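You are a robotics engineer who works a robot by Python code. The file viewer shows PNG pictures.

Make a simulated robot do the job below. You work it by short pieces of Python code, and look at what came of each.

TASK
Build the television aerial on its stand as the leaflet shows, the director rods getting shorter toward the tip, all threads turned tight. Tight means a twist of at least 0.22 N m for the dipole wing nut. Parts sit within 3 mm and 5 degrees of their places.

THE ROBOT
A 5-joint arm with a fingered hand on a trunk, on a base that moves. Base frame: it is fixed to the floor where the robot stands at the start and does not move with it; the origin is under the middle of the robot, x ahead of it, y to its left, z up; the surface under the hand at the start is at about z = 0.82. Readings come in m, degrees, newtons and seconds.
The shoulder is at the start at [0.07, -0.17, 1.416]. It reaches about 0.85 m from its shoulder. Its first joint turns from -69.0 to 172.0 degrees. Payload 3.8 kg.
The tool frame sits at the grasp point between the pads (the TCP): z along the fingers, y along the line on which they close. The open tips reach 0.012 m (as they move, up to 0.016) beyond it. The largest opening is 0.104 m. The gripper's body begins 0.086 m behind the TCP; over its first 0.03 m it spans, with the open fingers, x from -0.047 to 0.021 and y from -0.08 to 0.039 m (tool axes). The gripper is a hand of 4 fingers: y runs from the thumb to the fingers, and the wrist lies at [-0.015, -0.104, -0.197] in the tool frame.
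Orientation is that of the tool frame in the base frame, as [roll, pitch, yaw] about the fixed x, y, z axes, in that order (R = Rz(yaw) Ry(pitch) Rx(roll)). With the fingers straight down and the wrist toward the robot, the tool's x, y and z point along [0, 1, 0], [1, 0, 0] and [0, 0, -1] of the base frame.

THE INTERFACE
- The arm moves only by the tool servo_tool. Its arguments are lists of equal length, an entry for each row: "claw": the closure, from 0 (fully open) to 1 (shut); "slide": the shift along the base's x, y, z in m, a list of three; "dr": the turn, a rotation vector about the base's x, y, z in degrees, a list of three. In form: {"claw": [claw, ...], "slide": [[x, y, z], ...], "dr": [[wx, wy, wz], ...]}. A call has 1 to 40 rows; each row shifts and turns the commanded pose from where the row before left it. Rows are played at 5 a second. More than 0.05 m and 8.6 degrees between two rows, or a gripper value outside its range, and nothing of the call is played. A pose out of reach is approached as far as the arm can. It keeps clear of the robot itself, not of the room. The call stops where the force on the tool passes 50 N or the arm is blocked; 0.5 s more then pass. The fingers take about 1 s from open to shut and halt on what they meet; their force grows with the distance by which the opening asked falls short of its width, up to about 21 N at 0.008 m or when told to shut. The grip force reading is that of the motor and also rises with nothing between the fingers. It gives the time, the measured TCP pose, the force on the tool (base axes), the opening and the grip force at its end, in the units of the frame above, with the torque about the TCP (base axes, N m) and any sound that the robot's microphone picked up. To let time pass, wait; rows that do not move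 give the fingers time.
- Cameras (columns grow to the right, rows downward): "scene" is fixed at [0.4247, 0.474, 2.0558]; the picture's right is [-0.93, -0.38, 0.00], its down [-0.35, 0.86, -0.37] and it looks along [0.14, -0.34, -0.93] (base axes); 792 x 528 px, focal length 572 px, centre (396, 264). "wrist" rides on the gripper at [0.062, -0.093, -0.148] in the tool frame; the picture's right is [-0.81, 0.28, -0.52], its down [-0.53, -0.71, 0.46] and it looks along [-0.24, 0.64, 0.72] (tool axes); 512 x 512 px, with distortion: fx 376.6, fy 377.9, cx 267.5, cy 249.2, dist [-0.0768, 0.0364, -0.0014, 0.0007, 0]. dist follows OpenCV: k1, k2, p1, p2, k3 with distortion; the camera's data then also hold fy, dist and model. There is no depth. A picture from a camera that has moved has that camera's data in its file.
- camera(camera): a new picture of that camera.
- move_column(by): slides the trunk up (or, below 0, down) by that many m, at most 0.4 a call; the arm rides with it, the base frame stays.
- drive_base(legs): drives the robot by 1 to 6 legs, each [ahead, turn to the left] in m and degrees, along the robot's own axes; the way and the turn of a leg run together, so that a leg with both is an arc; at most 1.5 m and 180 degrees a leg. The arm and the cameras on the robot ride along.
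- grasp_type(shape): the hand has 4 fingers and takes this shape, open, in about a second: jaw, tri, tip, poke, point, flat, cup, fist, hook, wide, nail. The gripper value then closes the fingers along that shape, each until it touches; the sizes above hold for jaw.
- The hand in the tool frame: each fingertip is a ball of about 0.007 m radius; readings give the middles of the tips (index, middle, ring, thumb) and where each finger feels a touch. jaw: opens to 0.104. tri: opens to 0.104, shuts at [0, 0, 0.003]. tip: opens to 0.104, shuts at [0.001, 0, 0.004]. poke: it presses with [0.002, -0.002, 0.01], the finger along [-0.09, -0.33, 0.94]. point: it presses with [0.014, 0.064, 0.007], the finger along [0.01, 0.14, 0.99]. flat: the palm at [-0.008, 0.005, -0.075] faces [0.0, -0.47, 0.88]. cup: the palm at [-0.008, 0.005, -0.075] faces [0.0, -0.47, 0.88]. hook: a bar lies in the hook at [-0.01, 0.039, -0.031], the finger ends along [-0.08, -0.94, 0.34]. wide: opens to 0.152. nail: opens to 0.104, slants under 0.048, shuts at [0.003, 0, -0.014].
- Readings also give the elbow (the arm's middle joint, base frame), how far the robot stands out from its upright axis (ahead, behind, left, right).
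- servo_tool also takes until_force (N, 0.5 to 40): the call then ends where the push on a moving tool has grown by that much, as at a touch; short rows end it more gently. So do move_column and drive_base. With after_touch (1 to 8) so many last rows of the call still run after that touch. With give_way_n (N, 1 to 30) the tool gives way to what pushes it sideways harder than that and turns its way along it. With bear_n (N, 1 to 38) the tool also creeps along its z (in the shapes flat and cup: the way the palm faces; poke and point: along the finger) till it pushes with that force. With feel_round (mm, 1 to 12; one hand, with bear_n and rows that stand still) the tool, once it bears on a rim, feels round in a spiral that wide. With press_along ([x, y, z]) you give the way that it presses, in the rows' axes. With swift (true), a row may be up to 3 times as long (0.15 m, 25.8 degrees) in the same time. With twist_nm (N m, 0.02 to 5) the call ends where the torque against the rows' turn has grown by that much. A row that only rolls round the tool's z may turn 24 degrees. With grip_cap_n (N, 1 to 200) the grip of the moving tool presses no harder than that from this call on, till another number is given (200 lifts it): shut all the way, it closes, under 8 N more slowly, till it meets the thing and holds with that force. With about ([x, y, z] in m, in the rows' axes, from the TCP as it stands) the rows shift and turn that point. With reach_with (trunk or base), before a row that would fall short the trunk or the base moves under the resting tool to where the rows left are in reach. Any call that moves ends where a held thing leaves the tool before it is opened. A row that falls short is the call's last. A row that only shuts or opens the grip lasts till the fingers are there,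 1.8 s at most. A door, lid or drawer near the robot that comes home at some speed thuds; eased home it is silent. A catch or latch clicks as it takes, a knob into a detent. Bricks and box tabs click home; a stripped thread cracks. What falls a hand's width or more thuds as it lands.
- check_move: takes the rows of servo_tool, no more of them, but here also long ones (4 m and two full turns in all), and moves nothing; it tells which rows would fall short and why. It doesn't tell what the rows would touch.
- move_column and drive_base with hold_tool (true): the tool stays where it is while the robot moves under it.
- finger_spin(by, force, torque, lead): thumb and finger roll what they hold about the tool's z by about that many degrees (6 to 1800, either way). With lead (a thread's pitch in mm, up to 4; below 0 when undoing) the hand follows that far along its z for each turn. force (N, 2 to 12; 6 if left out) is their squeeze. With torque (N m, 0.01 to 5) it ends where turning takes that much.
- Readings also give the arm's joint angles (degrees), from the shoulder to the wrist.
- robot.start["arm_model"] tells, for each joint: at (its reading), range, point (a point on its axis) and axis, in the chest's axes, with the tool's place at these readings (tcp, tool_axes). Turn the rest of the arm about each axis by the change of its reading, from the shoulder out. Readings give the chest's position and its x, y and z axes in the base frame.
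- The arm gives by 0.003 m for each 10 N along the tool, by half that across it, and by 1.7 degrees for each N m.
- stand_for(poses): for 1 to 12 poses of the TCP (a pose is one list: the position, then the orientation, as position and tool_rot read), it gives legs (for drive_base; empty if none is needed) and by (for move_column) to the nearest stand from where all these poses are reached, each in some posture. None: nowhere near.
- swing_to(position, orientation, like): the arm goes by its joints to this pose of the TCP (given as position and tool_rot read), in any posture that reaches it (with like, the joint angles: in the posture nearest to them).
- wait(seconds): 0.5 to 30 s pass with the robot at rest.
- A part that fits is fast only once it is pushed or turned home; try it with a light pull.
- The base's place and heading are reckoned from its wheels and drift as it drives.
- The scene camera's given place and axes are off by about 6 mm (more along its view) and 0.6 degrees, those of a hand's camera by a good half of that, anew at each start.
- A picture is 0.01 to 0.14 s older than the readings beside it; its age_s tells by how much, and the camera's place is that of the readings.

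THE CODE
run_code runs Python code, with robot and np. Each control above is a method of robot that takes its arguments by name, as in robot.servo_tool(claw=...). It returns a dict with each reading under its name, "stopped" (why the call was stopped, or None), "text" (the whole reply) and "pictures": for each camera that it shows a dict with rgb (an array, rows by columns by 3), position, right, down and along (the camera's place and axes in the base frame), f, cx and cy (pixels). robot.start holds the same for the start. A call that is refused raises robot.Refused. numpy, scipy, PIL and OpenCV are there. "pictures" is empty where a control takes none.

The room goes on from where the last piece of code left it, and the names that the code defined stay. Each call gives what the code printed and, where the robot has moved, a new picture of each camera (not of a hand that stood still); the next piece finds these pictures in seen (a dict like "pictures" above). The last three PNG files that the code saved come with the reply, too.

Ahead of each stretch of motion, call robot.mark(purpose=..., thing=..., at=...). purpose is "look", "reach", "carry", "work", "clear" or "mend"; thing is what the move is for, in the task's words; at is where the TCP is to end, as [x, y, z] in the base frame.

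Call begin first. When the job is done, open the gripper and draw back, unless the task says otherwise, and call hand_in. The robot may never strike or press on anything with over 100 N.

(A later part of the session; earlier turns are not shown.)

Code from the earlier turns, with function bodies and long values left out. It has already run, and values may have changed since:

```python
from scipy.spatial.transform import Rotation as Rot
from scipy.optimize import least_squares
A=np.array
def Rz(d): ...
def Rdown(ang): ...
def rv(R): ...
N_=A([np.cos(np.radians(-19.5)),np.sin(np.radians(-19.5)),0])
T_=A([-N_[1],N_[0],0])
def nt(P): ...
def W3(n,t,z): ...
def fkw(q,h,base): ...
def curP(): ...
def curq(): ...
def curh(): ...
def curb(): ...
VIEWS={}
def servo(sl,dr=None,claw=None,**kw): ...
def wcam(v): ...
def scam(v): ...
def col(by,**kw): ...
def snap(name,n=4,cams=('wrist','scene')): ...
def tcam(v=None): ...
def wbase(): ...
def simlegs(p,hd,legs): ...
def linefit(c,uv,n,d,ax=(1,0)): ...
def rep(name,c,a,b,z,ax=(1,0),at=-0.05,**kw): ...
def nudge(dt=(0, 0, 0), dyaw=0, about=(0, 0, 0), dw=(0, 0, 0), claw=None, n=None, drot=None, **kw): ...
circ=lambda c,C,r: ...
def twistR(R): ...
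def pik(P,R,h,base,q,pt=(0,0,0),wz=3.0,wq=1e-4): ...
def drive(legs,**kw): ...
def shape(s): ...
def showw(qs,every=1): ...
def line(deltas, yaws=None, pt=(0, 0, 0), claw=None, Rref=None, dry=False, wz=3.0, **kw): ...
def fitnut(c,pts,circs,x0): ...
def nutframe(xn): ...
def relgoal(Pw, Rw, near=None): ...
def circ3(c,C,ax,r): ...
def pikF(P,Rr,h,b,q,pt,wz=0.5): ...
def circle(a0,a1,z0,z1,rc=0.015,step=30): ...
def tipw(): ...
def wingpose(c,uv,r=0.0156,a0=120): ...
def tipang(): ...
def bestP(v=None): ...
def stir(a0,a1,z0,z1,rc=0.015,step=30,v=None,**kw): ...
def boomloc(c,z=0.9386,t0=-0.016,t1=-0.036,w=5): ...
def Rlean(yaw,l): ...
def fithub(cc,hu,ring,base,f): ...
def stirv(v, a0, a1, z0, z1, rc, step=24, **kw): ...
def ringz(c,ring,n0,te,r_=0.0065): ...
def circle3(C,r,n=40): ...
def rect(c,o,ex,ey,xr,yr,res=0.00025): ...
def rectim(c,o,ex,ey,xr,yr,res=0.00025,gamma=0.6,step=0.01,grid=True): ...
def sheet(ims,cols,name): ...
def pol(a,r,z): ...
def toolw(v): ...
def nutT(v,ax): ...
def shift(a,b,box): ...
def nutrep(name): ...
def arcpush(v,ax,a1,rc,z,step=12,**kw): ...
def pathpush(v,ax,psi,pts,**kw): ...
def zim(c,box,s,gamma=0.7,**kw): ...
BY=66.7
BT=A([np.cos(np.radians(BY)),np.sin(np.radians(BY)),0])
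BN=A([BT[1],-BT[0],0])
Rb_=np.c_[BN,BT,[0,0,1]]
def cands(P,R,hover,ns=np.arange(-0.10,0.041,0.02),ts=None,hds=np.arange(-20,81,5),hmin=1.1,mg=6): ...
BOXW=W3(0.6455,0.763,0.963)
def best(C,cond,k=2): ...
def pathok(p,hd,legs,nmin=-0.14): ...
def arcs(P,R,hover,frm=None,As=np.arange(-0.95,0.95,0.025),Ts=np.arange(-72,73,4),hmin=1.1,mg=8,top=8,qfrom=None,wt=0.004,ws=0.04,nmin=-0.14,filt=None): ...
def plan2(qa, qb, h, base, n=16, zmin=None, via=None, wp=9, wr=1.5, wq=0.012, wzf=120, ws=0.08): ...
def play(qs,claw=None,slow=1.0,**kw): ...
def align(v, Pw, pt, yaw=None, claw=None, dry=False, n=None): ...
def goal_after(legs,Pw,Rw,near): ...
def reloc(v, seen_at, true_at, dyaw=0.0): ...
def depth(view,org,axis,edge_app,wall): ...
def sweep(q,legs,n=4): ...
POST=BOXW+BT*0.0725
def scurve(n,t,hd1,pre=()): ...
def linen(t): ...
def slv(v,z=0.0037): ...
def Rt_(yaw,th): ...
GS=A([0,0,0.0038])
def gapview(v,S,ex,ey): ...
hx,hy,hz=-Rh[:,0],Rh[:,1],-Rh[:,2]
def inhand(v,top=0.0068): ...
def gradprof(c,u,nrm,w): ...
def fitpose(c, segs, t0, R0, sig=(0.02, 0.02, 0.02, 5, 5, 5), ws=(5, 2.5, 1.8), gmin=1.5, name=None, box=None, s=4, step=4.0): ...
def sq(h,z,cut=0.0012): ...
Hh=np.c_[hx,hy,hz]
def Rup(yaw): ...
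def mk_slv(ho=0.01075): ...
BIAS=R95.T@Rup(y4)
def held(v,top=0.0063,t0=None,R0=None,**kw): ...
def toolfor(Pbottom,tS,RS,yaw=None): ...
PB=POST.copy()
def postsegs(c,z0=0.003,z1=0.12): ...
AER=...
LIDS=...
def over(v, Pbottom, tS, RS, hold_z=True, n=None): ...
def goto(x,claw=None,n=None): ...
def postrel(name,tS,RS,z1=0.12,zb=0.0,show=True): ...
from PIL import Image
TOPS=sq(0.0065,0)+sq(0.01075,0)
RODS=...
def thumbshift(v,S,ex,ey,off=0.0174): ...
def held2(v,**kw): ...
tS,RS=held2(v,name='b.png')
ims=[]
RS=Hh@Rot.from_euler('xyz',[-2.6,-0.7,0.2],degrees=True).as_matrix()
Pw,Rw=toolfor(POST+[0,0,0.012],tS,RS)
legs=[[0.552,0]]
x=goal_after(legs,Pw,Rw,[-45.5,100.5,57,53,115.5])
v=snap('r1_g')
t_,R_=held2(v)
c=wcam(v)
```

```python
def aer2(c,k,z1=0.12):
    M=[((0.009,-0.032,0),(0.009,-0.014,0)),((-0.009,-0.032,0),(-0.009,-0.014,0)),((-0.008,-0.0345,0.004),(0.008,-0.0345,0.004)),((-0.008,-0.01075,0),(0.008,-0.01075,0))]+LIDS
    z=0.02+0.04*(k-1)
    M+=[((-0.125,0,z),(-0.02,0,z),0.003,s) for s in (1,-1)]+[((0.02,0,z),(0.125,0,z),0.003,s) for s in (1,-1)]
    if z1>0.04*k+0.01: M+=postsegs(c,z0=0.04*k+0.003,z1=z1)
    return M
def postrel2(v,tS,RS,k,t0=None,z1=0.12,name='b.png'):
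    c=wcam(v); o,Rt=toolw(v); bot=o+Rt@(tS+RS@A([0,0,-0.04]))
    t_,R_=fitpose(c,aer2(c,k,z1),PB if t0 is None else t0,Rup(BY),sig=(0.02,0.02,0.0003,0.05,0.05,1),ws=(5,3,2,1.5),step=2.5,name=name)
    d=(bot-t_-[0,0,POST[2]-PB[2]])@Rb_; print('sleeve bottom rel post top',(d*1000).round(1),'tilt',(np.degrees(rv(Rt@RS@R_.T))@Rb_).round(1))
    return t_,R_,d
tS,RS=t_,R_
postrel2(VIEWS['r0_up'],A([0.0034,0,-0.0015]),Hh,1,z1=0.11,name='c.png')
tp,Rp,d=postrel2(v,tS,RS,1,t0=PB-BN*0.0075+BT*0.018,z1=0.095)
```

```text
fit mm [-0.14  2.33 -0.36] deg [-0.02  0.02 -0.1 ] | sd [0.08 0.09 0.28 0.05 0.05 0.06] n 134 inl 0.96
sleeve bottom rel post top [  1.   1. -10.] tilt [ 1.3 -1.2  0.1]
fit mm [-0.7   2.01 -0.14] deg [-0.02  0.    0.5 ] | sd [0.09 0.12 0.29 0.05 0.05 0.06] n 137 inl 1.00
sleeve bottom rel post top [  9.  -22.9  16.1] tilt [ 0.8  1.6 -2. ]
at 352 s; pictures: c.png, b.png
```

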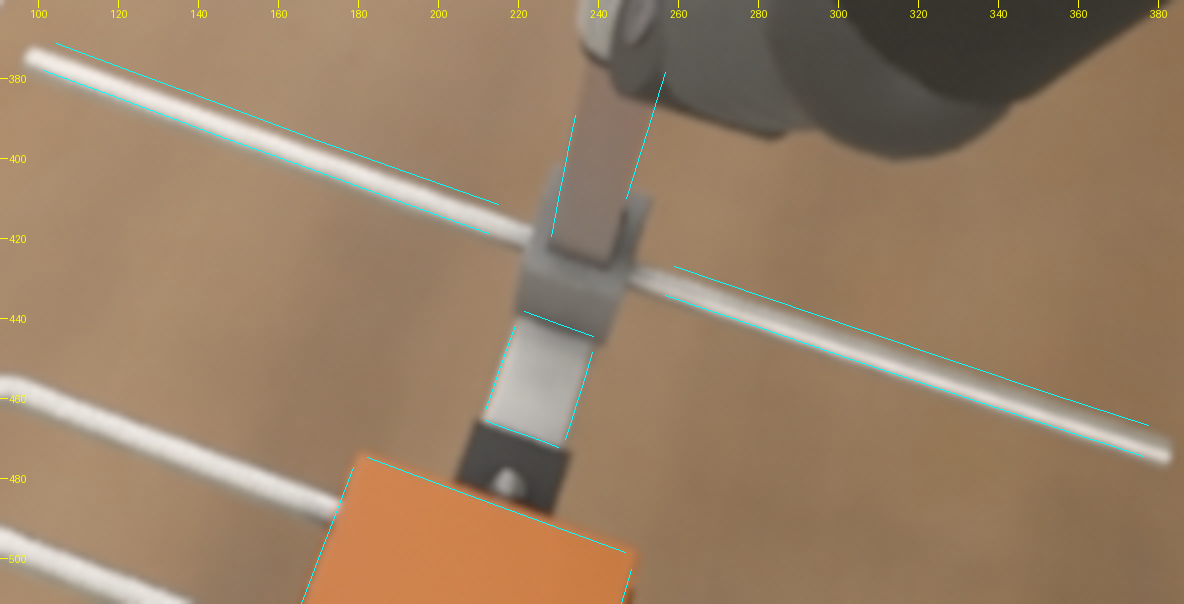

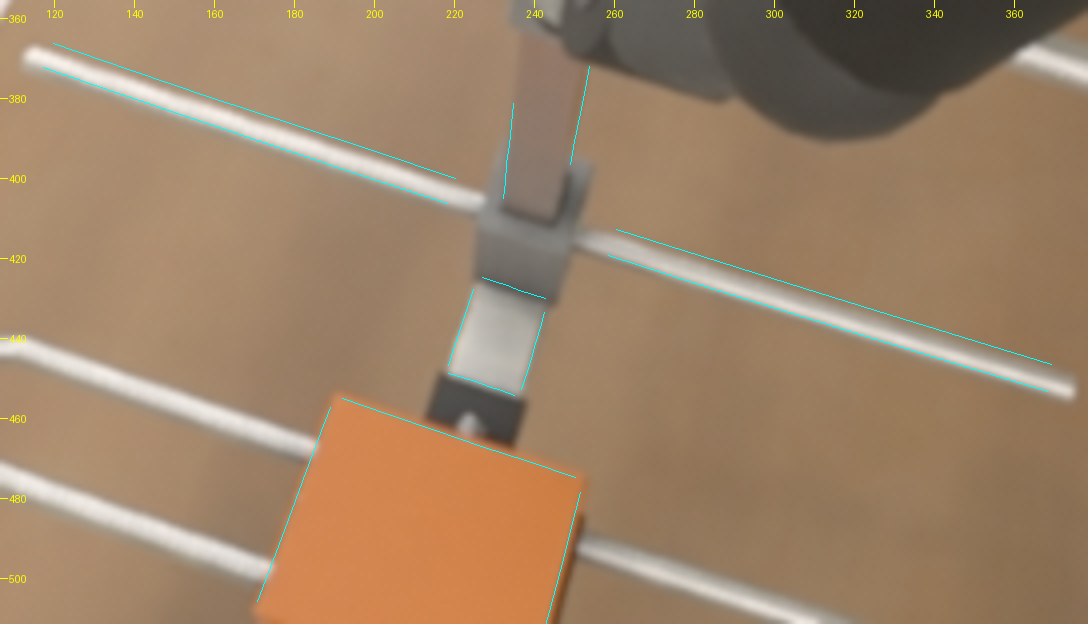

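```python
print(list(VIEWS)[-30:])
def aer2(c,k,z1=0.12):
    M=[((0.009,-0.032,0),(0.009,-0.014,0)),((-0.009,-0.032,0),(-0.009,-0.014,0)),((-0.008,-0.0345,0.004),(0.008,-0.0345,0.004))]+LIDS
    if k>0: M+=[((-0.008,-0.01075,0),(0.008,-0.01075,0))]
    if z1>0.04*k+0.01: M+=postsegs(c,z0=0.04*k+0.003,z1=z1)
    return M
postrel2(VIEWS['r0_up'],A([0.0034,0,-0.0015]),Hh,1,z1=0.11,name=None)
tp,Rp,d=postrel2(v,tS,RS,1,t0=PB-BN*0.0075+BT*0.018,z1=0.095)
c=wcam(VIEWS['r0_up']); t_,_,_=postrel2(VIEWS['r0_up'],A([0.0034,0,-0.0015]),Hh,1,z1=0.11,name=None)
sheet([rectim(c,t_+[0,0,POST[2]-PB[2]],BN,-BT,(-0.02,0.02),(-0.02,0.02),0.00006,gamma=0.9,step=0.002)],1,'a.png')
```

```text
['v84', 'v85', 'v86', 'v87', 'v88', 'v89', 'v90', 'v91', 'v92', 'v93', 'v94', 'v95', 'v96', 'v97', 'v98', 'v99', 'v100', 'v101', 'v102', 'r0_down', 'r0_down2', 'r0_open', 'r0_up', 'r1_a', 'r1_b', 'r1_c', 'r1_d', 'r1_e', 'r1_f', 'r1_g']
fit mm [-0.24  2.99 -0.01] deg [-0.    0.02  0.16] | sd [0.09 0.1  0.29 0.05 0.05 0.13] n 80 inl 0.99
sleeve bottom rel post top [  1.2   0.3 -10.4] tilt [ 1.3 -1.2 -0.2]
fit mm [-0.88  2.79  0.12] deg [-0.    0.01  0.74] | sd [0.1  0.12 0.29 0.05 0.05 0.11] n 82 inl 1.00
sleeve bottom rel post top [  9.2 -23.7  15.8] tilt [ 0.8  1.6 -2.2]
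fit mm [-0.24  2.99 -0.01] deg [-0.    0.02  0.16] | sd [0.09 0.1  0.29 0.05 0.05 0.13] n 80 inl 0.99
sleeve bottom rel post top [  1.2   0.3 -10.4] tilt [ 1.3 -1.2 -0.2]
at 352 s; pictures: b.png, a.png
```

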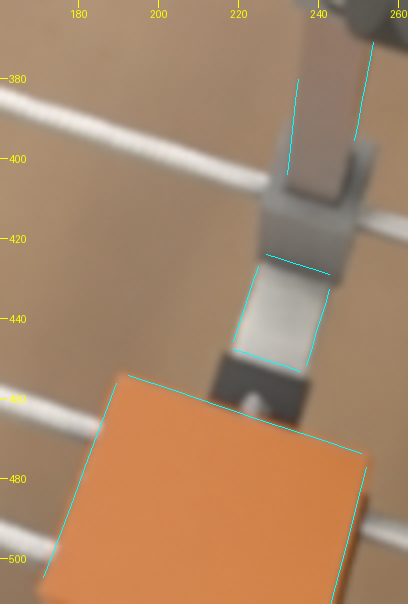

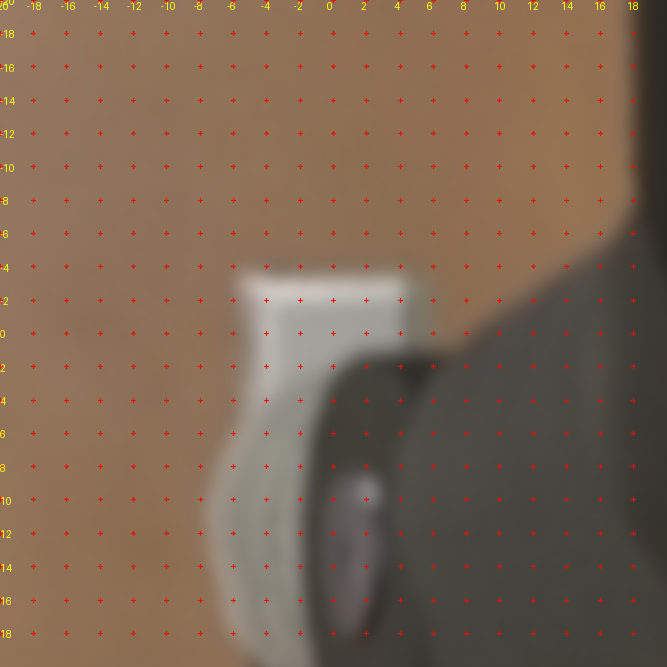

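```python
ims=[]
for nm in ('v99','v100','v101','v102','r0_down'):
    vv=VIEWS[nm]; o,Rt=toolw(vv); print(nm,nt(o))
    if o[2]<1.0: continue
    t0_,R0_=held2(vv) if False else (A([0.0029,0,-0.0018]),Hh)
    c=wcam(vv)
    t1,_=fitpose(c,AER+postsegs(c,z1=0.1),PB,Rup(BY),sig=(0.02,0.02,0.0003,0.05,0.05,1),ws=(5,3,2,1.5),step=2.5)
    t2,_,_=postrel2(vv,t0_,R0_,0,t0=t1,z1=0.1,name=None); print('   lid model - base model',((t2-t1)@Rb_*1000).round(1))
    ims.append(rectim(c,t2,BN,-BT,(-0.015,0.015),(-0.01,0.045),0.00008,gamma=0.8,step=0.005))
for nm in ('r0_up','r1_g'):
    vv=VIEWS[nm]; c=wcam(vv); t2,_,_=postrel2(vv,tS,RS,1,t0=tp if nm=='r1_g' else PB,z1=0.1,name=None)
    ims.append(rectim(c,t2+[0,0,0.04],BN,-BT,(-0.015,0.015),(-0.01,0.045),0.00008,gamma=0.8,step=0.005))
sheet(ims,len(ims),'a.png')
```

```text
v99 [0.6526 0.8339 1.1499]
fit mm [ 1.14  2.15 -0.08] deg [-0.    0.01  0.03] | sd [0.09 0.15 0.3  0.05 0.05 0.32] n 58 inl 1.00
fit mm [-0.03  0.82 -0.05] deg [-0.01  0.01  0.16] | sd [0.08 0.1  0.3  0.05 0.05 0.12] n 76 inl 1.00
sleeve bottom rel post top [ 0.3 -3.5  3.4] tilt [ 1.3 -1.3 -0.2]
   lid model - base model [-0.   0.8 -0. ]
v100 [0.6524 0.8371 1.1542]
fit mm [ 0.63  1.81 -0.08] deg [-0.   0.  -0.4] | sd [0.12 0.15 0.3  0.05 0.05 0.46] n 58 inl 1.00
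fit mm [-0.09  0.74 -0.06] deg [-0.01  0.    0.01] | sd [0.1  0.1  0.3  0.05 0.05 0.16] n 72 inl 1.00
sleeve bottom rel post top [0.5 0.2 7.7] tilt [ 1.3 -1.4 -0.1]
   lid model - base model [-0.1  0.7 -0.1]
v101 [0.6529 0.8374 1.0934]
fit mm [ 0.13  1.97 -0.12] deg [-0.    0.01 -0.03] | sd [0.08 0.13 0.3  0.05 0.05 0.29] n 62 inl 1.00
fit mm [-0.04  0.79 -0.01] deg [-0.02  0.   -0.03] | sd [0.08 0.1  0.29 0.05 0.05 0.1 ] n 79 inl 1.00
sleeve bottom rel post top [  1.4   0.2 -53.1] tilt [ 1.2 -1.4 -0. ]
   lid model - base model [-0.   0.8 -0. ]
v102 [0.6524 0.8369 0.9723]
r0_down [0.6524 0.8369 0.9723]
fit mm [-0.25  2.99 -0.01] deg [-0.    0.02  0.17] | sd [0.09 0.1  0.29 0.05 0.05 0.13] n 75 inl 0.99
sleeve bottom rel post top [  2.   -0.1 -10.5] tilt [-0.3 -0.5 -1.6]
fit mm [-0.   -0.02  0.12] deg [-0.    0.    0.76] | sd [0.1  0.12 0.29 0.05 0.05 0.11] n 85 inl 1.00
sleeve bottom rel post top [  9.2 -23.7  15.7] tilt [ 0.8  1.6 -2.3]
at 352 s; pictures: a.png
```

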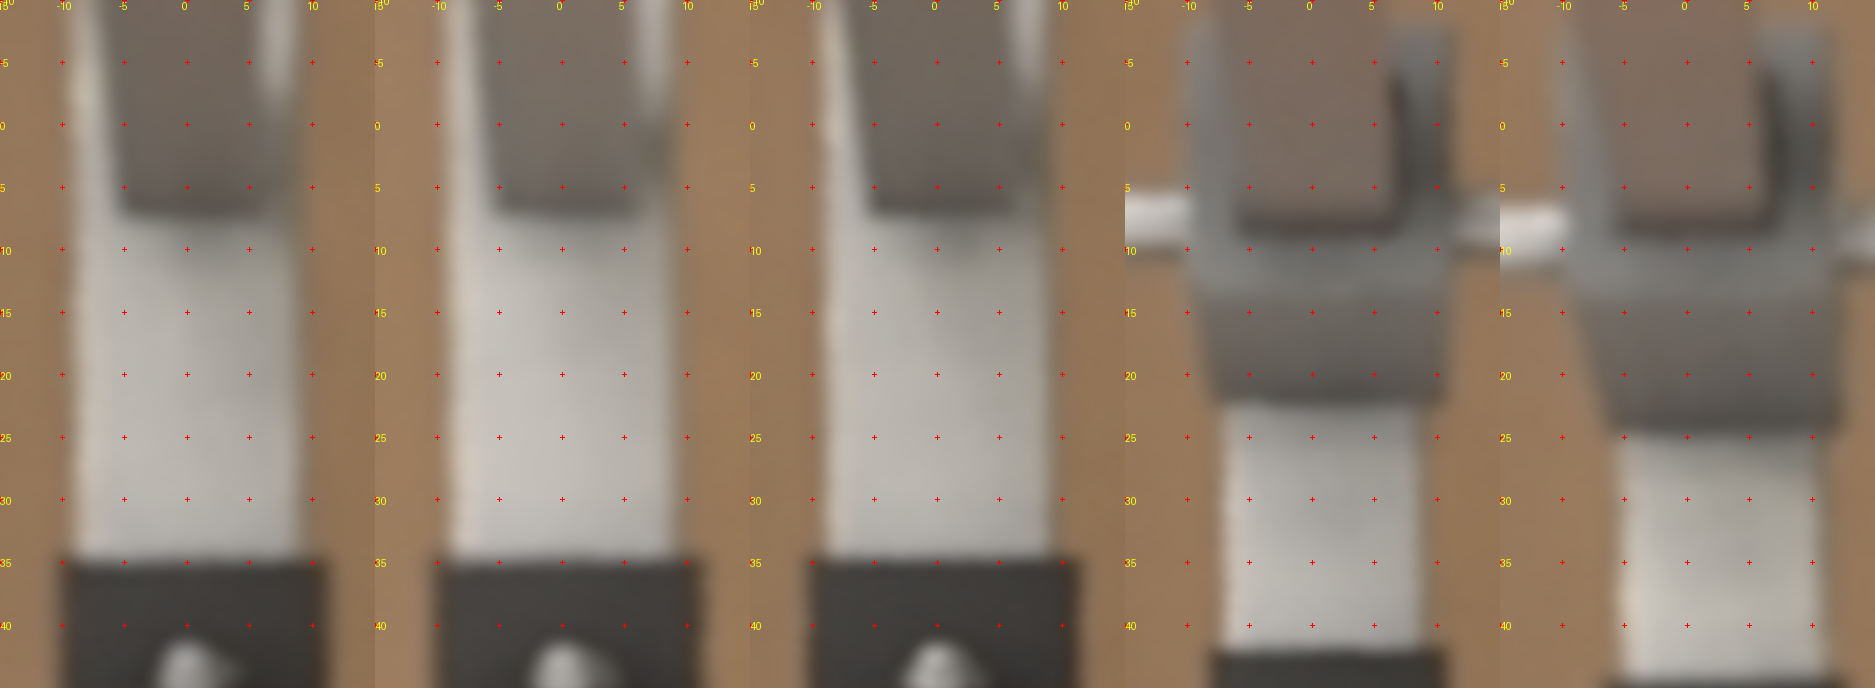

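```python
PC=A([0.0003,-0.0011,0])
def postrel3(v,tS,RS,k,t0=None,z1=0.1,name=None):
    t_,R_,d=postrel2(v,tS,RS,k,t0=t0,z1=z1,name=name); t_=t_+Rb_@PC; d=d-PC; print('  corrected',(d*1000).round(1)); return t_,R_,d
def arcfor(v,pt_w,goal_w):
    # one base arc that brings the world point pt_w (riding with the hand) over goal_w
    p,hd=wbase()
    def f(x):
        p1,h1=simlegs(p,hd,[[x[0],x[1]]]); return (p1+Rz(h1-hd)@(pt_w-p)-goal_w)[:2]
    return least_squares(f,[0.01,0],x_scale=[0.01,1]).x
tp,Rp,d=postrel3(v,tS,RS,1,t0=tp)
dy=twistR(Rp@Rup(0).T@Rdown(0))[0]-BY; reloc(v,tp,PB,dy)
o,Rt=toolw(v); bot=o+Rt@(tS+RS@A([0,0,-0.04])); a=arcfor(v,bot,PB); print(a)
r=drive([a])
v=snap('r1_h'); tS2,RS2=held2(v); tp,Rp,d=postrel3(v,tS,RS,1,name='b.png')
```

```text
fit mm [-0.   -0.02  0.12] deg [-0.    0.    0.76] | sd [0.1  0.12 0.29 0.05 0.05 0.11] n 85 inl 1.00
sleeve bottom rel post top [  9.2 -23.7  15.7] tilt [ 0.8  1.6 -2.3]
  corrected [  8.9 -22.6  15.7]
base now [0.0446 0.45  ] 65.53
[0.0103 1.2214]
stop: None | P [0.8876 0.5828 1.1626] nt [0.6421 0.8457 1.1626] rpy [177.2, -26.8, 158.6] F [-0.5, -0.5, 0.4] T [-0.01, -0.01, 0.0] gap 0.0195 gf 11.9
   q [-43.9  98.6  56.8  54.8 116. ] h 1.4453 base [0.1885, 0.4305, 66.7] clk 353.0
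    {'touch': [[0.0087, 0.0121, 0.0028], [-0.0089, 0.0112, 0.003], None, [0.0002, -0.0102, 0.003]]}
   base by wheels [0.0448 0.4577] hd 66.9 | by command [0.0454 0.4602] hd 66.8
96    in hand: top [0.6 0.9 6.2] tilt [-1.5  1.1 -0.3]
96    in hand: top [0.6 0.8 6.2] tilt [-1.6  1.  -0.4]
96    in hand: top [0.6 0.9 6.2] tilt [-1.6  1.1 -0.4]
84    in hand: top [0.6 0.8 6.3] tilt [-1.4  1.  -0.4]
fit mm [-0.    0.03 -0.05] deg [-0.03  0.01 -0.  ] | sd [0.07 0.14 0.19 0.23 0.37 0.22] n 101 inl 0.95
   in hand: top [0.5 0.9 6.2] tilt [-1.5  1.1 -0.3]
fit mm [ 1.53  0.55 -0.1 ] deg [-0.02  0.01 -0.68] | sd [0.1  0.12 0.3  0.05 0.05 0.18] n 64 inl 0.91
sleeve bottom rel post top [-0.6  0.8 17. ] tilt [ 0.9  1.6 -0.4]
  corrected [-0.9  1.9 17. ]
at 353 s; pictures: scene, wrist, b.png
```

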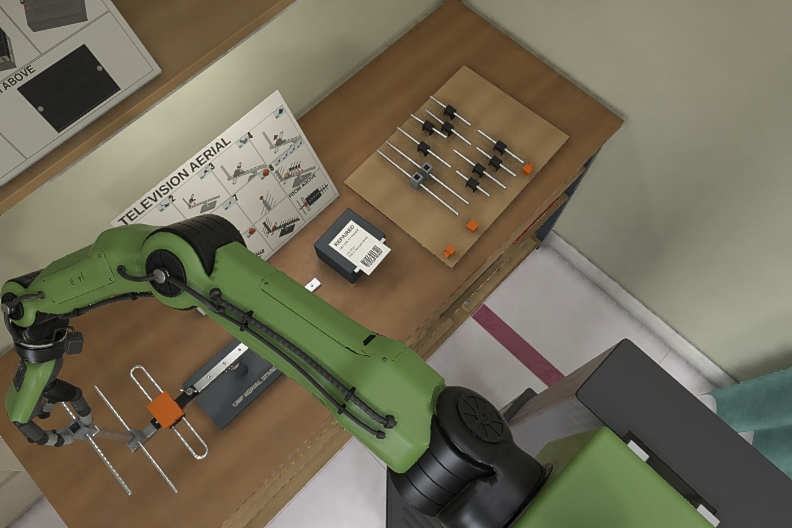

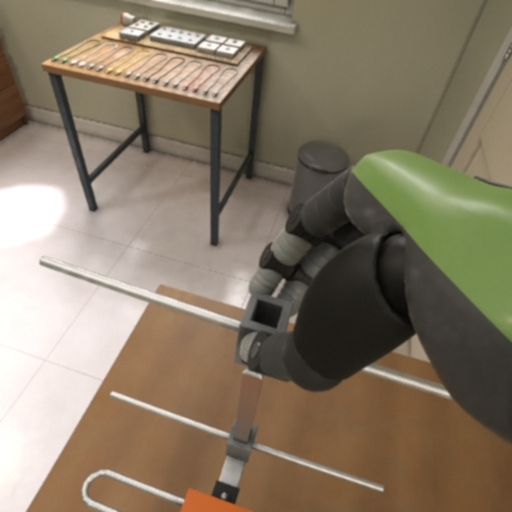

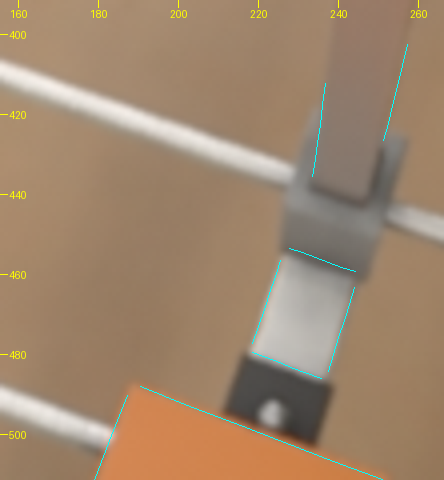

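```python
tS,RS=tS2,RS2
c=wcam(v); o,Rt=toolw(v); bot=o+Rt@(tS+RS@A([0,0,-0.04])); print(((bot-tp)@Rb_*1000).round(1), ((c['position']-bot)@Rb_).round(3))
b0=bot.copy(); b0[2]=POST[2]-0.0013
sheet([rectim(c,b0,BN,-BT,(-0.015,0.015),(-0.01,0.025),0.00005,gamma=0.9,step=0.002),rectim(c,bot,BN,-BT,(-0.015,0.015),(-0.01,0.025),0.00005,gamma=0.6,step=0.002)],2,'a.png')
```

```text
[ -1.2   2.1 188. ] [ 0.013 -0.102  0.194]
at 353 s; pictures: a.png
```

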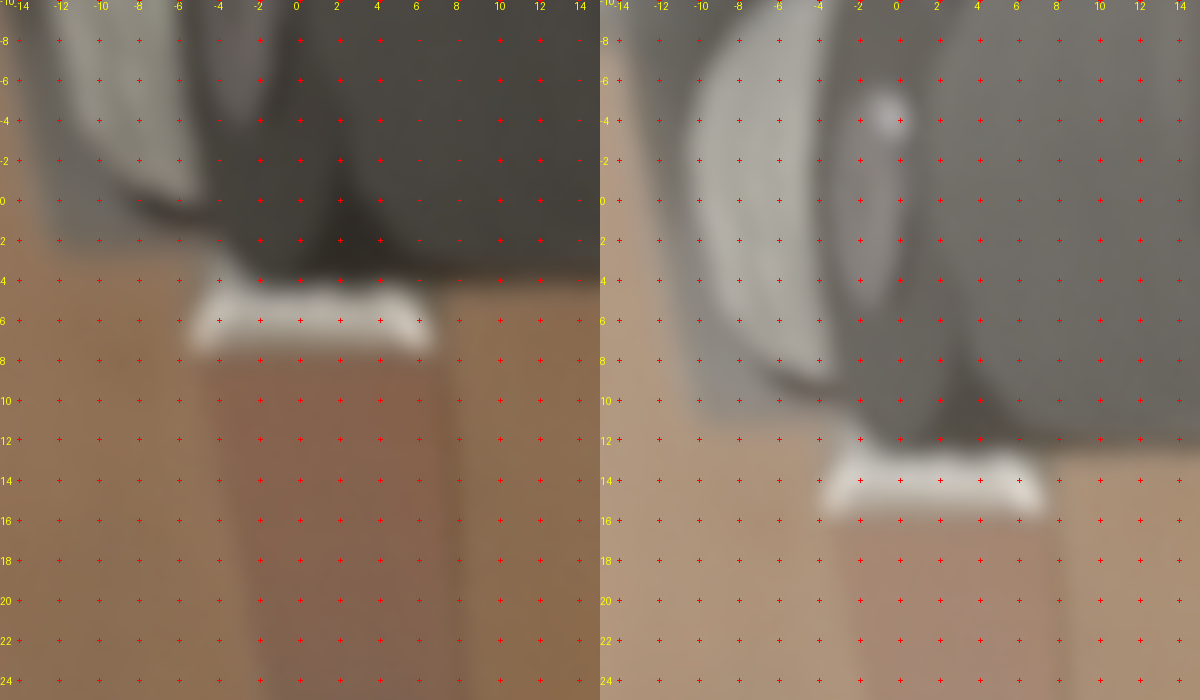

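```python
r=col(-0.153,until_force=4); print(r.get('heard'))
v=snap('r1_i')
```

```text
stop: the force on the tool changed by as much as was asked; the commanded pose is now the measured one | P [0.8878 0.5815 1.0137] nt [0.6428 0.8445 1.0137] rpy [177.0, -26.8, 158.7] F [-0.9, -0.2, 1.2] T [0.01, -0.04, -0.01] gap 0.0202 gf 12.0
   q [-43.9  98.6  56.7  54.8 116. ] h 1.295 base [0.1885, 0.4304, 66.7] clk 362.9
    {'touch': [[0.0085, 0.0117, 0.0031], [-0.0077, 0.0121, 0.0025], None, [0.0012, -0.01, 0.0028]]}
None
at 363 s; pictures: scene, wrist
```

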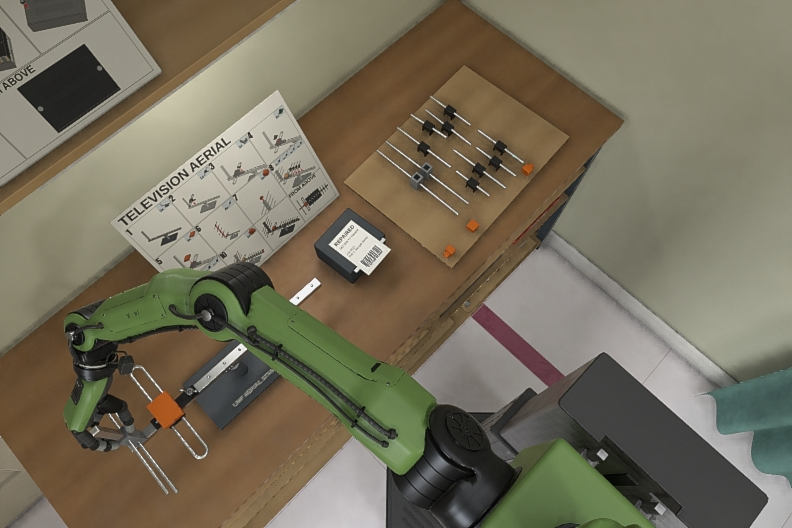

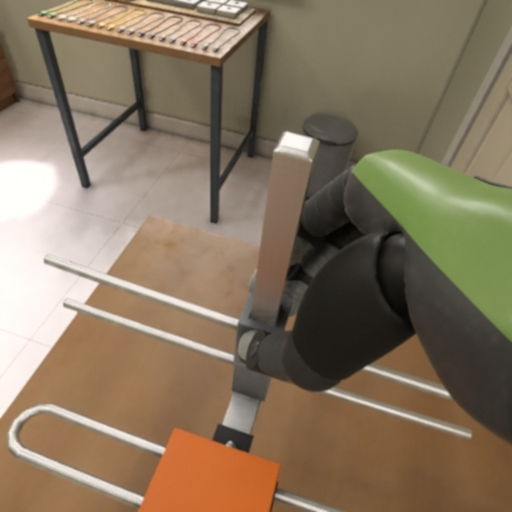

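```python
robot.mark(purpose='clear',thing='reflector rod',at=(curP()+[0,0,0.125]).tolist())
r=servo([[0,0,0]]*3,claw=0.72)
r=col(0.126)
v=snap('r1_up'); tp,Rp,d=postrel3(v,tS,RS,2,z1=0.11); dy=twistR(Rp@Rup(0).T@Rdown(0))[0]-BY; print(dy); reloc(v,tp,PB,dy)
c=scam(v)
sheet([rectim(c,W3(0.652,0.04,0.8695),N_,-T_,(-0.15,0.15),(-0.03,0.07),0.0002,gamma=0.7)],1,'a.png')
```

```text
stop: None | P [0.8893 0.5821 1.0125] nt [0.644  0.8456 1.0125] rpy [177.0, -26.9, 158.6] F [0.5, -0.3, -0.1] T [0.0, 0.0, -0.01] gap 0.0307 gf 0.0
   q [-44.   98.6  56.8  54.8 116. ] h 1.295 base [0.1885, 0.4304, 66.7] clk 364.4
    {'mean force': [-0.02, 0.12, 0.46], "joints allow a turn about the tool's z of": [0.0, 0.0]}
stop: None | P [0.8911 0.5827 1.1376] nt [0.6455 0.8467 1.1376] rpy [177.2, -26.8, 158.6] F [0.3, -0.5, -0.3] T [0.0, 0.02, -0.01] gap 0.0315 gf 0.0
   q [-43.9  98.7  56.5  55.2 116.1] h 1.4185 base [0.1885, 0.4304, 66.7] clk 366.4
fit mm [ 0.54  2.4  -0.  ] deg [-0.    0.01 -0.21] | sd [0.13 0.1  0.3  0.05 0.05 0.16] n 62 inl 1.00
sleeve bottom rel post top [ 0.2 -0.8 -9.9] tilt [1.  2.1 0.3]
  corrected [-0.1  0.3 -9.9]
-0.2091500091834888
base now [0.047  0.4555] 66.95
at 366 s; pictures: scene, wrist, a.png
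```

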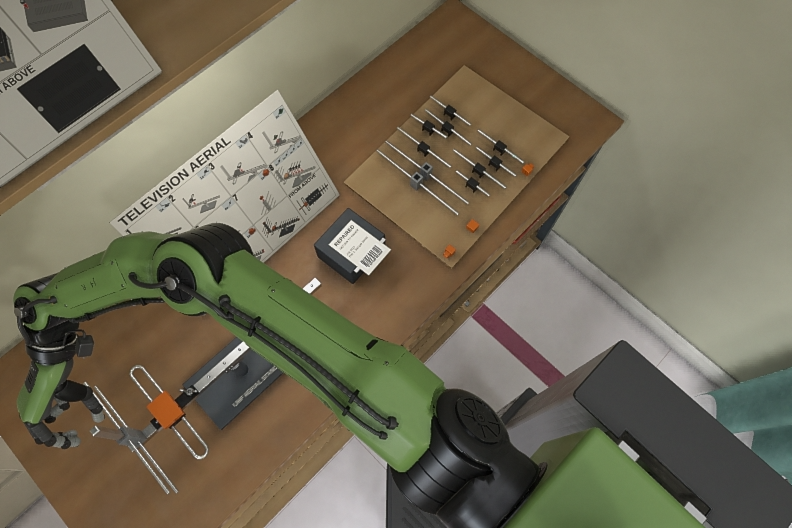

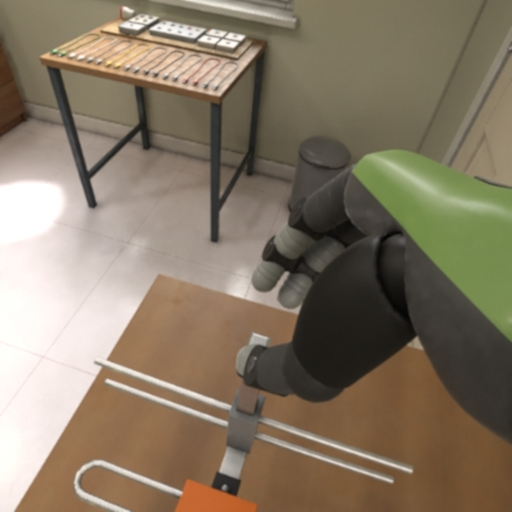

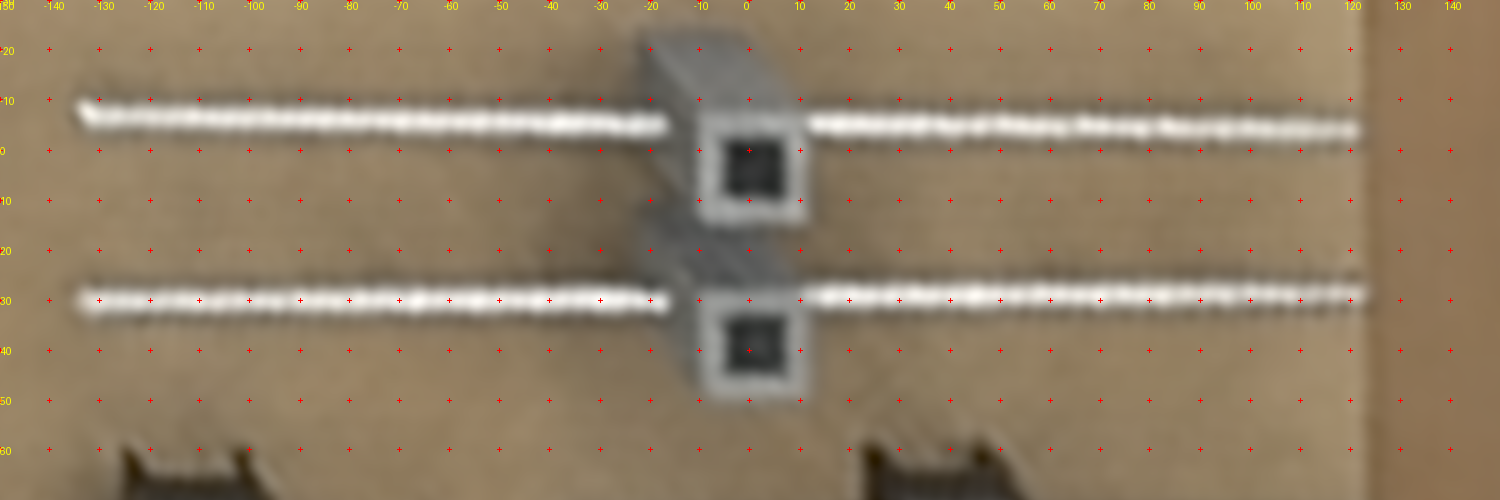

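```python
S1=W3(0.653,0.0362,0.8695); S2=W3(0.653,0.0011,0.8695); Y1=69.9; ex=Rz(Y1-70.5)@N_; ey=Rz(Y1-70.5)@T_
Rw=Rt_(Y1,26); Pg=S1-[0,0,0.0065]-Rw@GS+T_*0.006
robot.mark(purpose='reach',thing='reflector rod',at=Pg.tolist())
r=drive([[-0.562,0]])
v=snap('r2_a')
```

```text
stop: None | P [0.6692 0.0456 1.1386] nt [0.6156 0.2664 1.1386] rpy [176.9, -26.9, 157.5] F [0.1, 0.5, -0.2] T [0.01, -0.01, 0.0] gap 0.0315 gf 0.0
   q [-43.8  98.7  56.4  55.4 116.1] h 1.4187 base [-0.0317, -0.0971, 65.8] clk 369.5
   base by wheels [ 0.0101 -0.1126] hd 65.8 | by command [ 0.0122 -0.1054] hd 67.0
at 369 s; pictures: scene, wrist
```

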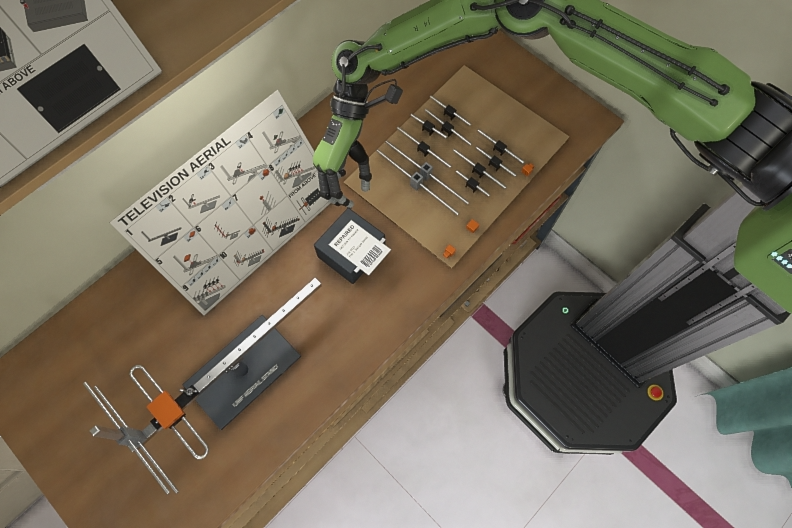

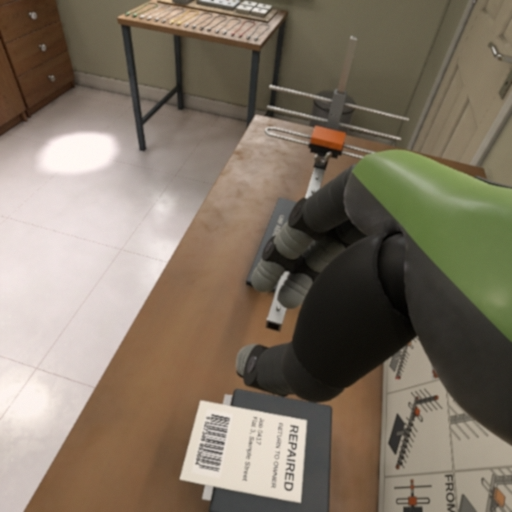

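```python
import cv2
def patchshift(ca,cb,C,hx_,hy_,res=0.0004,srch=0.03,show=None):
    a=rect(ca,C,N_,-T_,(-hx_,hx_),(-hy_,hy_),res).astype(np.float32); b=rect(cb,C,N_,-T_,(-hx_-srch,hx_+srch),(-hy_-srch,hy_+srch),res).astype(np.float32)
    m=cv2.matchTemplate(b,a,cv2.TM_CCOEFF_NORMED); _,mx,_,(i,j)=cv2.minMaxLoc(m)
    sub=lambda u,v_,w:(u-w)/(2*(u-2*v_+w)+1e-12)
    di=sub(*m[j,i-1:i+2]) if 0<i<m.shape[1]-1 else 0; dj=sub(*m[j-1:j+2,i]) if 0<j<m.shape[0]-1 else 0
    d=N_*((i+di)*res-srch)-T_*((j+dj)*res-srch); print('  patch',nt(C)[:2].round(3),'shift',(nt(d)[:2]*1000).round(1),'score %.2f'%mx)
    if show: sheet([Image.fromarray(a.astype(np.uint8)),Image.fromarray(b.astype(np.uint8))],2,show)
    return d
VIEWS['r1_a']['odo']=dict(VIEWS['r1_c']['odo'])
ca=wcam(VIEWS['r1_a']); v=VIEWS['r2_a']; cb=wcam(v)
C1=W3(0.63,0.285,0.881); C2=BOXW.copy()
d1=patchshift(ca,cb,C1,0.05,0.025,show='a.png'); d2=patchshift(ca,cb,C2,0.035,0.04,show='b.png')
dy=np.degrees(-(d2-d1)@N_/((C2-C1)@T_)); print(dy)
```

```text
patch [0.63  0.285] shift [-0.7 14.5] score 0.94
  patch [0.646 0.763] shift [-9.1 10.4] score 0.97
1.0061822891300138
at 369 s; pictures: a.png, b.png
```

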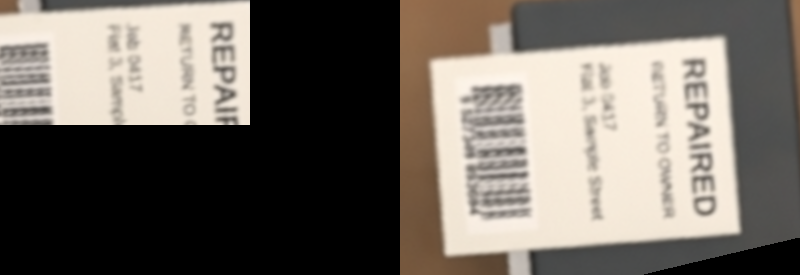

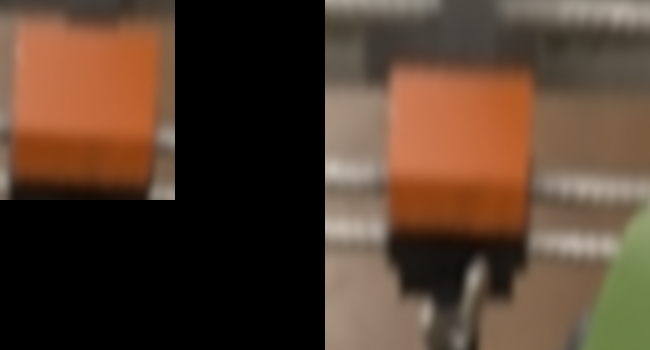

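```python
def reloctray(v):
    ca=wcam(VIEWS['r1_a']); cb=wcam(v); C1=W3(0.63,0.27,0.881); C2=BOXW.copy()
    d1=patchshift(ca,cb,C1,0.05,0.022,srch=0.035); d2=patchshift(ca,cb,C2,0.035,0.04,srch=0.035); dy=np.degrees(-(d2-d1)@N_/((C2-C1)@T_)); reloc(v,C1+d1,C1,dy)
reloc(v,C1+d1,C1,dy)
Pg=S1-[0,0,0.0065]-Rw@GS+T_*0.0063
x=goal_after([],Pg,Rw,[-54,82,39,74,95]); print(x)
r=play(plan2(curq(),x[:5],curh(),curb(),zmin=1.03),claw=0.70)
r=col(x[5]+0.022-curh())
v=snap('r2_b'); c=wcam(v)
t2,R2=fitpose(c,TOPS+RODS,S2,Rup(70.6),sig=(0.02,0.02,0.003,0.05,0.05,3),ws=(8,4,2,1.5),name='b.png')
gapview(v,S1,ex,ey)
```

```text
base now [ 0.0059 -0.109 ] 65.95
[-54.9166  81.4186  38.8238  74.4692  93.7503   1.2374]
stop: None | P [ 0.6321 -0.1674  1.0478] nt [0.6517 0.0532 1.0478] rpy [-179.9, -26.1, 160.1] F [0.4, 0.0, 0.8] T [0.02, 0.01, 0.02] gap 0.0329 gf 0.0
   q [-55.   81.6  39.1  74.4  93.8] h 1.4188 base [-0.0317, -0.0971, 65.8] clk 372.2
    {"joints allow a turn about the tool's z of": [0.0, 0.0]}
stop: None | P [ 0.6316 -0.1682  0.8879] nt [0.6515 0.0523 0.8879] rpy [-180.0, -26.0, 159.9] F [-0.5, -0.7, 0.1] T [-0.01, 0.03, 0.01] gap 0.0329 gf 0.0
   q [-54.9  81.6  39.2  74.2  93.7] h 1.2599 base [-0.0317, -0.0971, 65.8] clk 374.6
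fit mm [ 0.23  0.89 -1.14] deg [-0.    0.   -0.81] | sd [0.07 0.19 0.71 0.05 0.05 0.04] n 80 inl 0.96
tips rel sleeve top [[-0.0065, 0.0332, 0.0202], [0.0096, 0.0326, 0.0107], [0.0011, -0.0135, 0.016]]
at 375 s; pictures: scene, wrist, b.png, a.png
```

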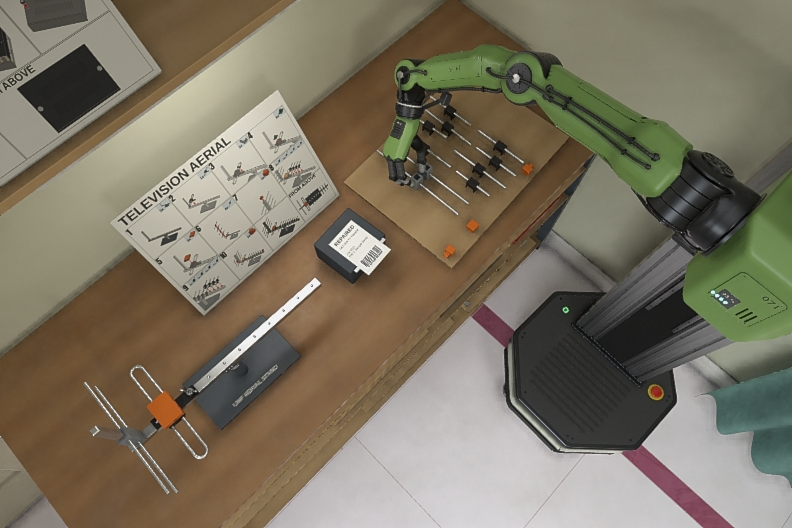

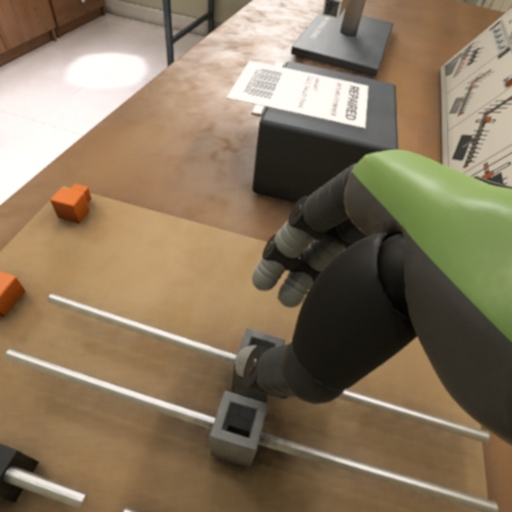

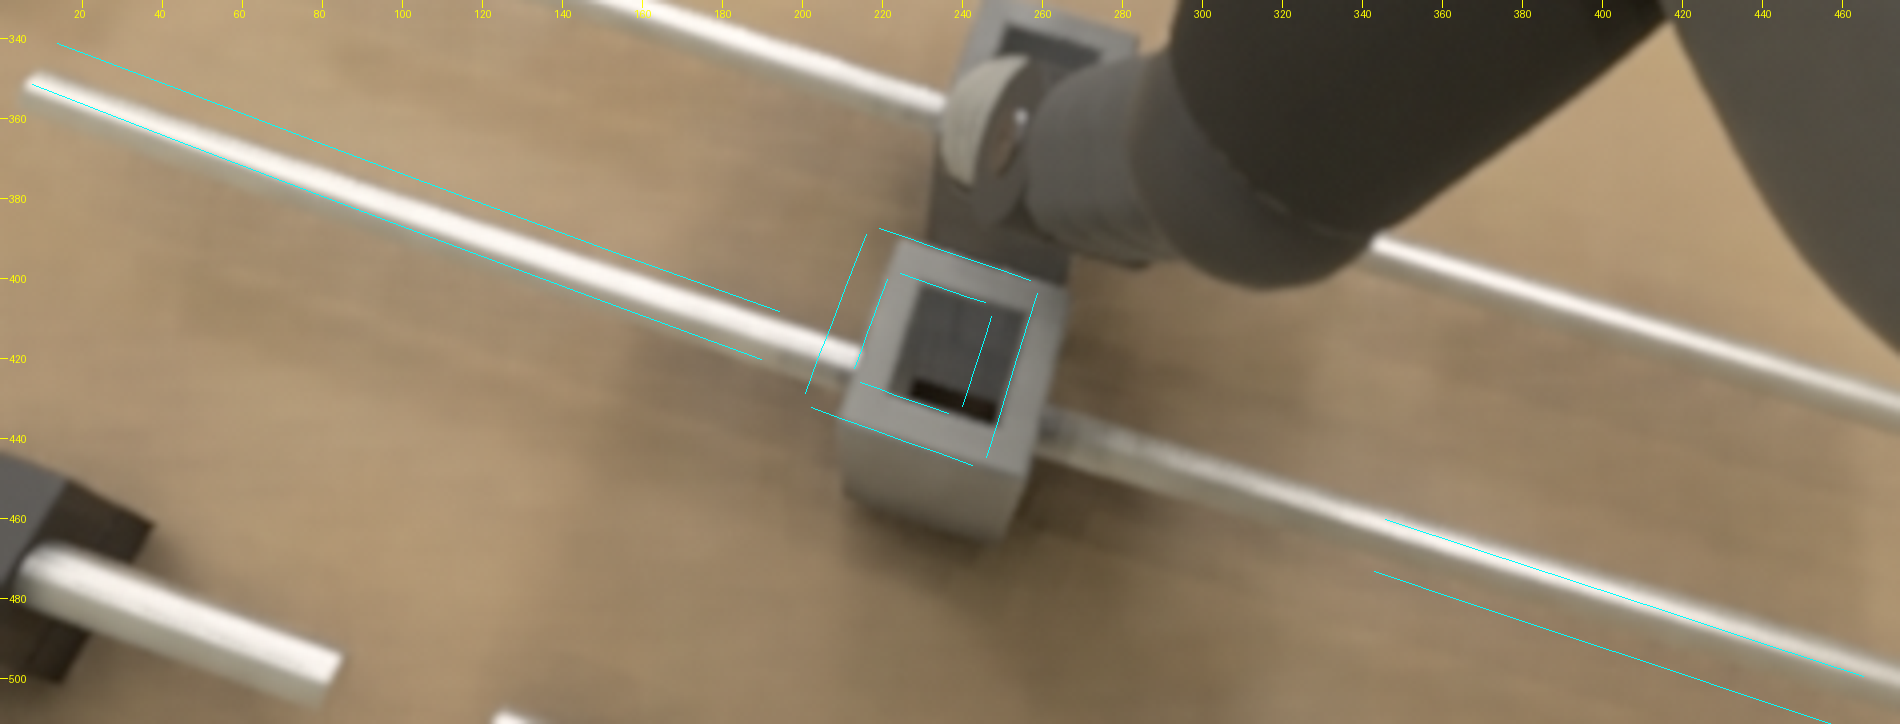

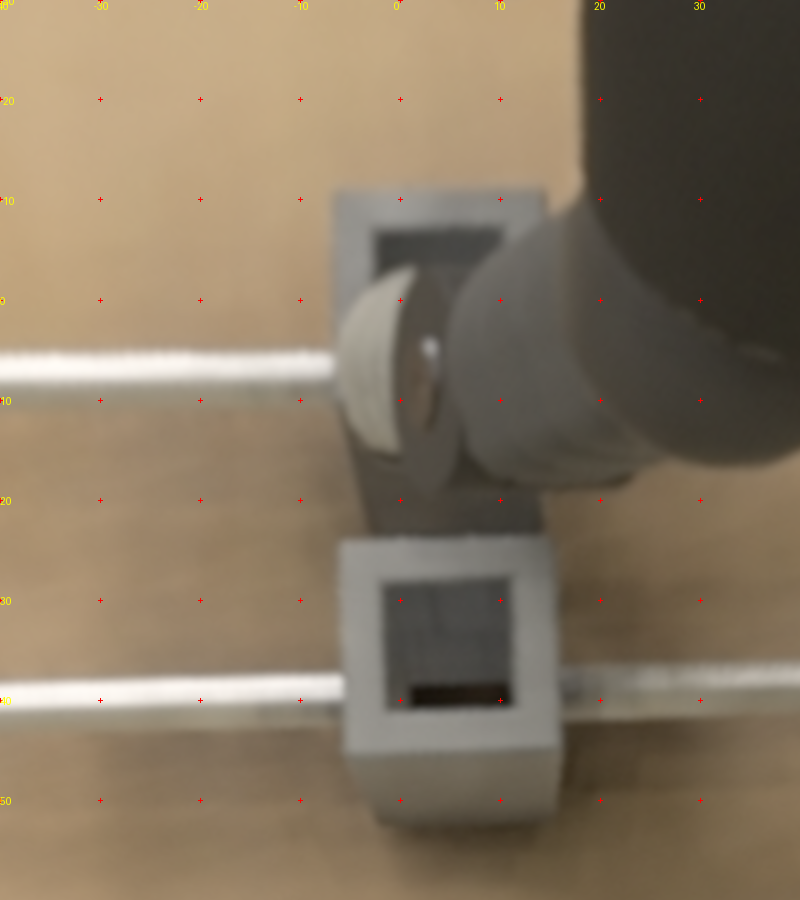

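```python
t2,R2=fitpose(c,TOPS,S1+ex*0.0048-ey*0.0344,Rup(70.6),sig=(0.02,0.02,0.0005,0.05,0.05,3),ws=(3,2,1.5))
reloc(v,t2,S2); d,D=thumbshift(v,S1,ex,ey,off=0.0175)
rise=nudge(dw=d); print('rise',rise)
v=snap('r2_c'); c=wcam(v)
t2,R2=fitpose(c,TOPS,S2,Rup(70.6),sig=(0.02,0.02,0.0005,0.05,0.05,3),ws=(4,2,1.5),name='b.png')
reloc(v,t2,S2); d,D=thumbshift(v,S1,ex,ey,off=0.0175)
Q=line([[0,0,-0.007*s] for s in (0.25,0.5,0.75,1)],dry=True); print(np.degrees(rv(fkw(Q[-1],curh(),curb())[1]@fkw(Q[0],curh(),curb())[1].T))@Rb_)
```

```text
fit mm [-0.01  0.14 -0.38] deg [-0.    0.    1.25] | sd [0.05 0.12 0.39 0.05 0.05 0.39] n 60 inl 1.00
base now [ 0.0016 -0.1077] 65.94
tips [[-0.0109, 0.0323, 0.0202], [0.0052, 0.0318, 0.0107], [-0.0033, -0.0143, 0.016]] shift [ 0.0031 -0.0032] yaw (np.float64(70.11156267678196), np.float64(25.966795887155097))
stop: None | P [ 0.6338 -0.1719  0.8923] nt [0.6548 0.0495 0.8923] rpy [-180.0, -26.0, 159.9] F [0.0, -1.0, -0.5] T [-0.02, 0.01, -0.01] gap 0.0329 gf 0.0
   q [-54.9  81.7  38.1  75.2  93.9] h 1.2599 base [-0.0317, -0.0971, 65.8] clk 375.4
    {"joints allow a turn about the tool's z of": [0.0, 0.0]}
rise 0.004045981606188853
fit mm [-1.65  1.13 -0.32] deg [-0.  -0.   1.2] | sd [0.05 0.12 0.4  0.05 0.05 0.39] n 59 inl 1.00
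base now [ 0.0037 -0.1086] 65.94
tips [[-0.0078, 0.0304, 0.0239], [0.0082, 0.0298, 0.0144], [-0.0002, -0.0163, 0.0197]] shift [ 0.     -0.0012] yaw (np.float64(70.11895785330442), np.float64(26.006431723555618))
yaw/lean [(np.float64(69.9), np.float64(25.9)), (np.float64(69.9), np.float64(25.7)), (np.float64(69.9), np.float64(25.4)), (np.float64(69.8), np.float64(25.2)), (np.float64(69.8), np.float64(24.9)), (np.float64(69.8), np.float64(24.9))] max dq 0.5
[ 0.0013 -1.0337 -0.0647]
at 375 s; pictures: scene, wrist, b.png
```

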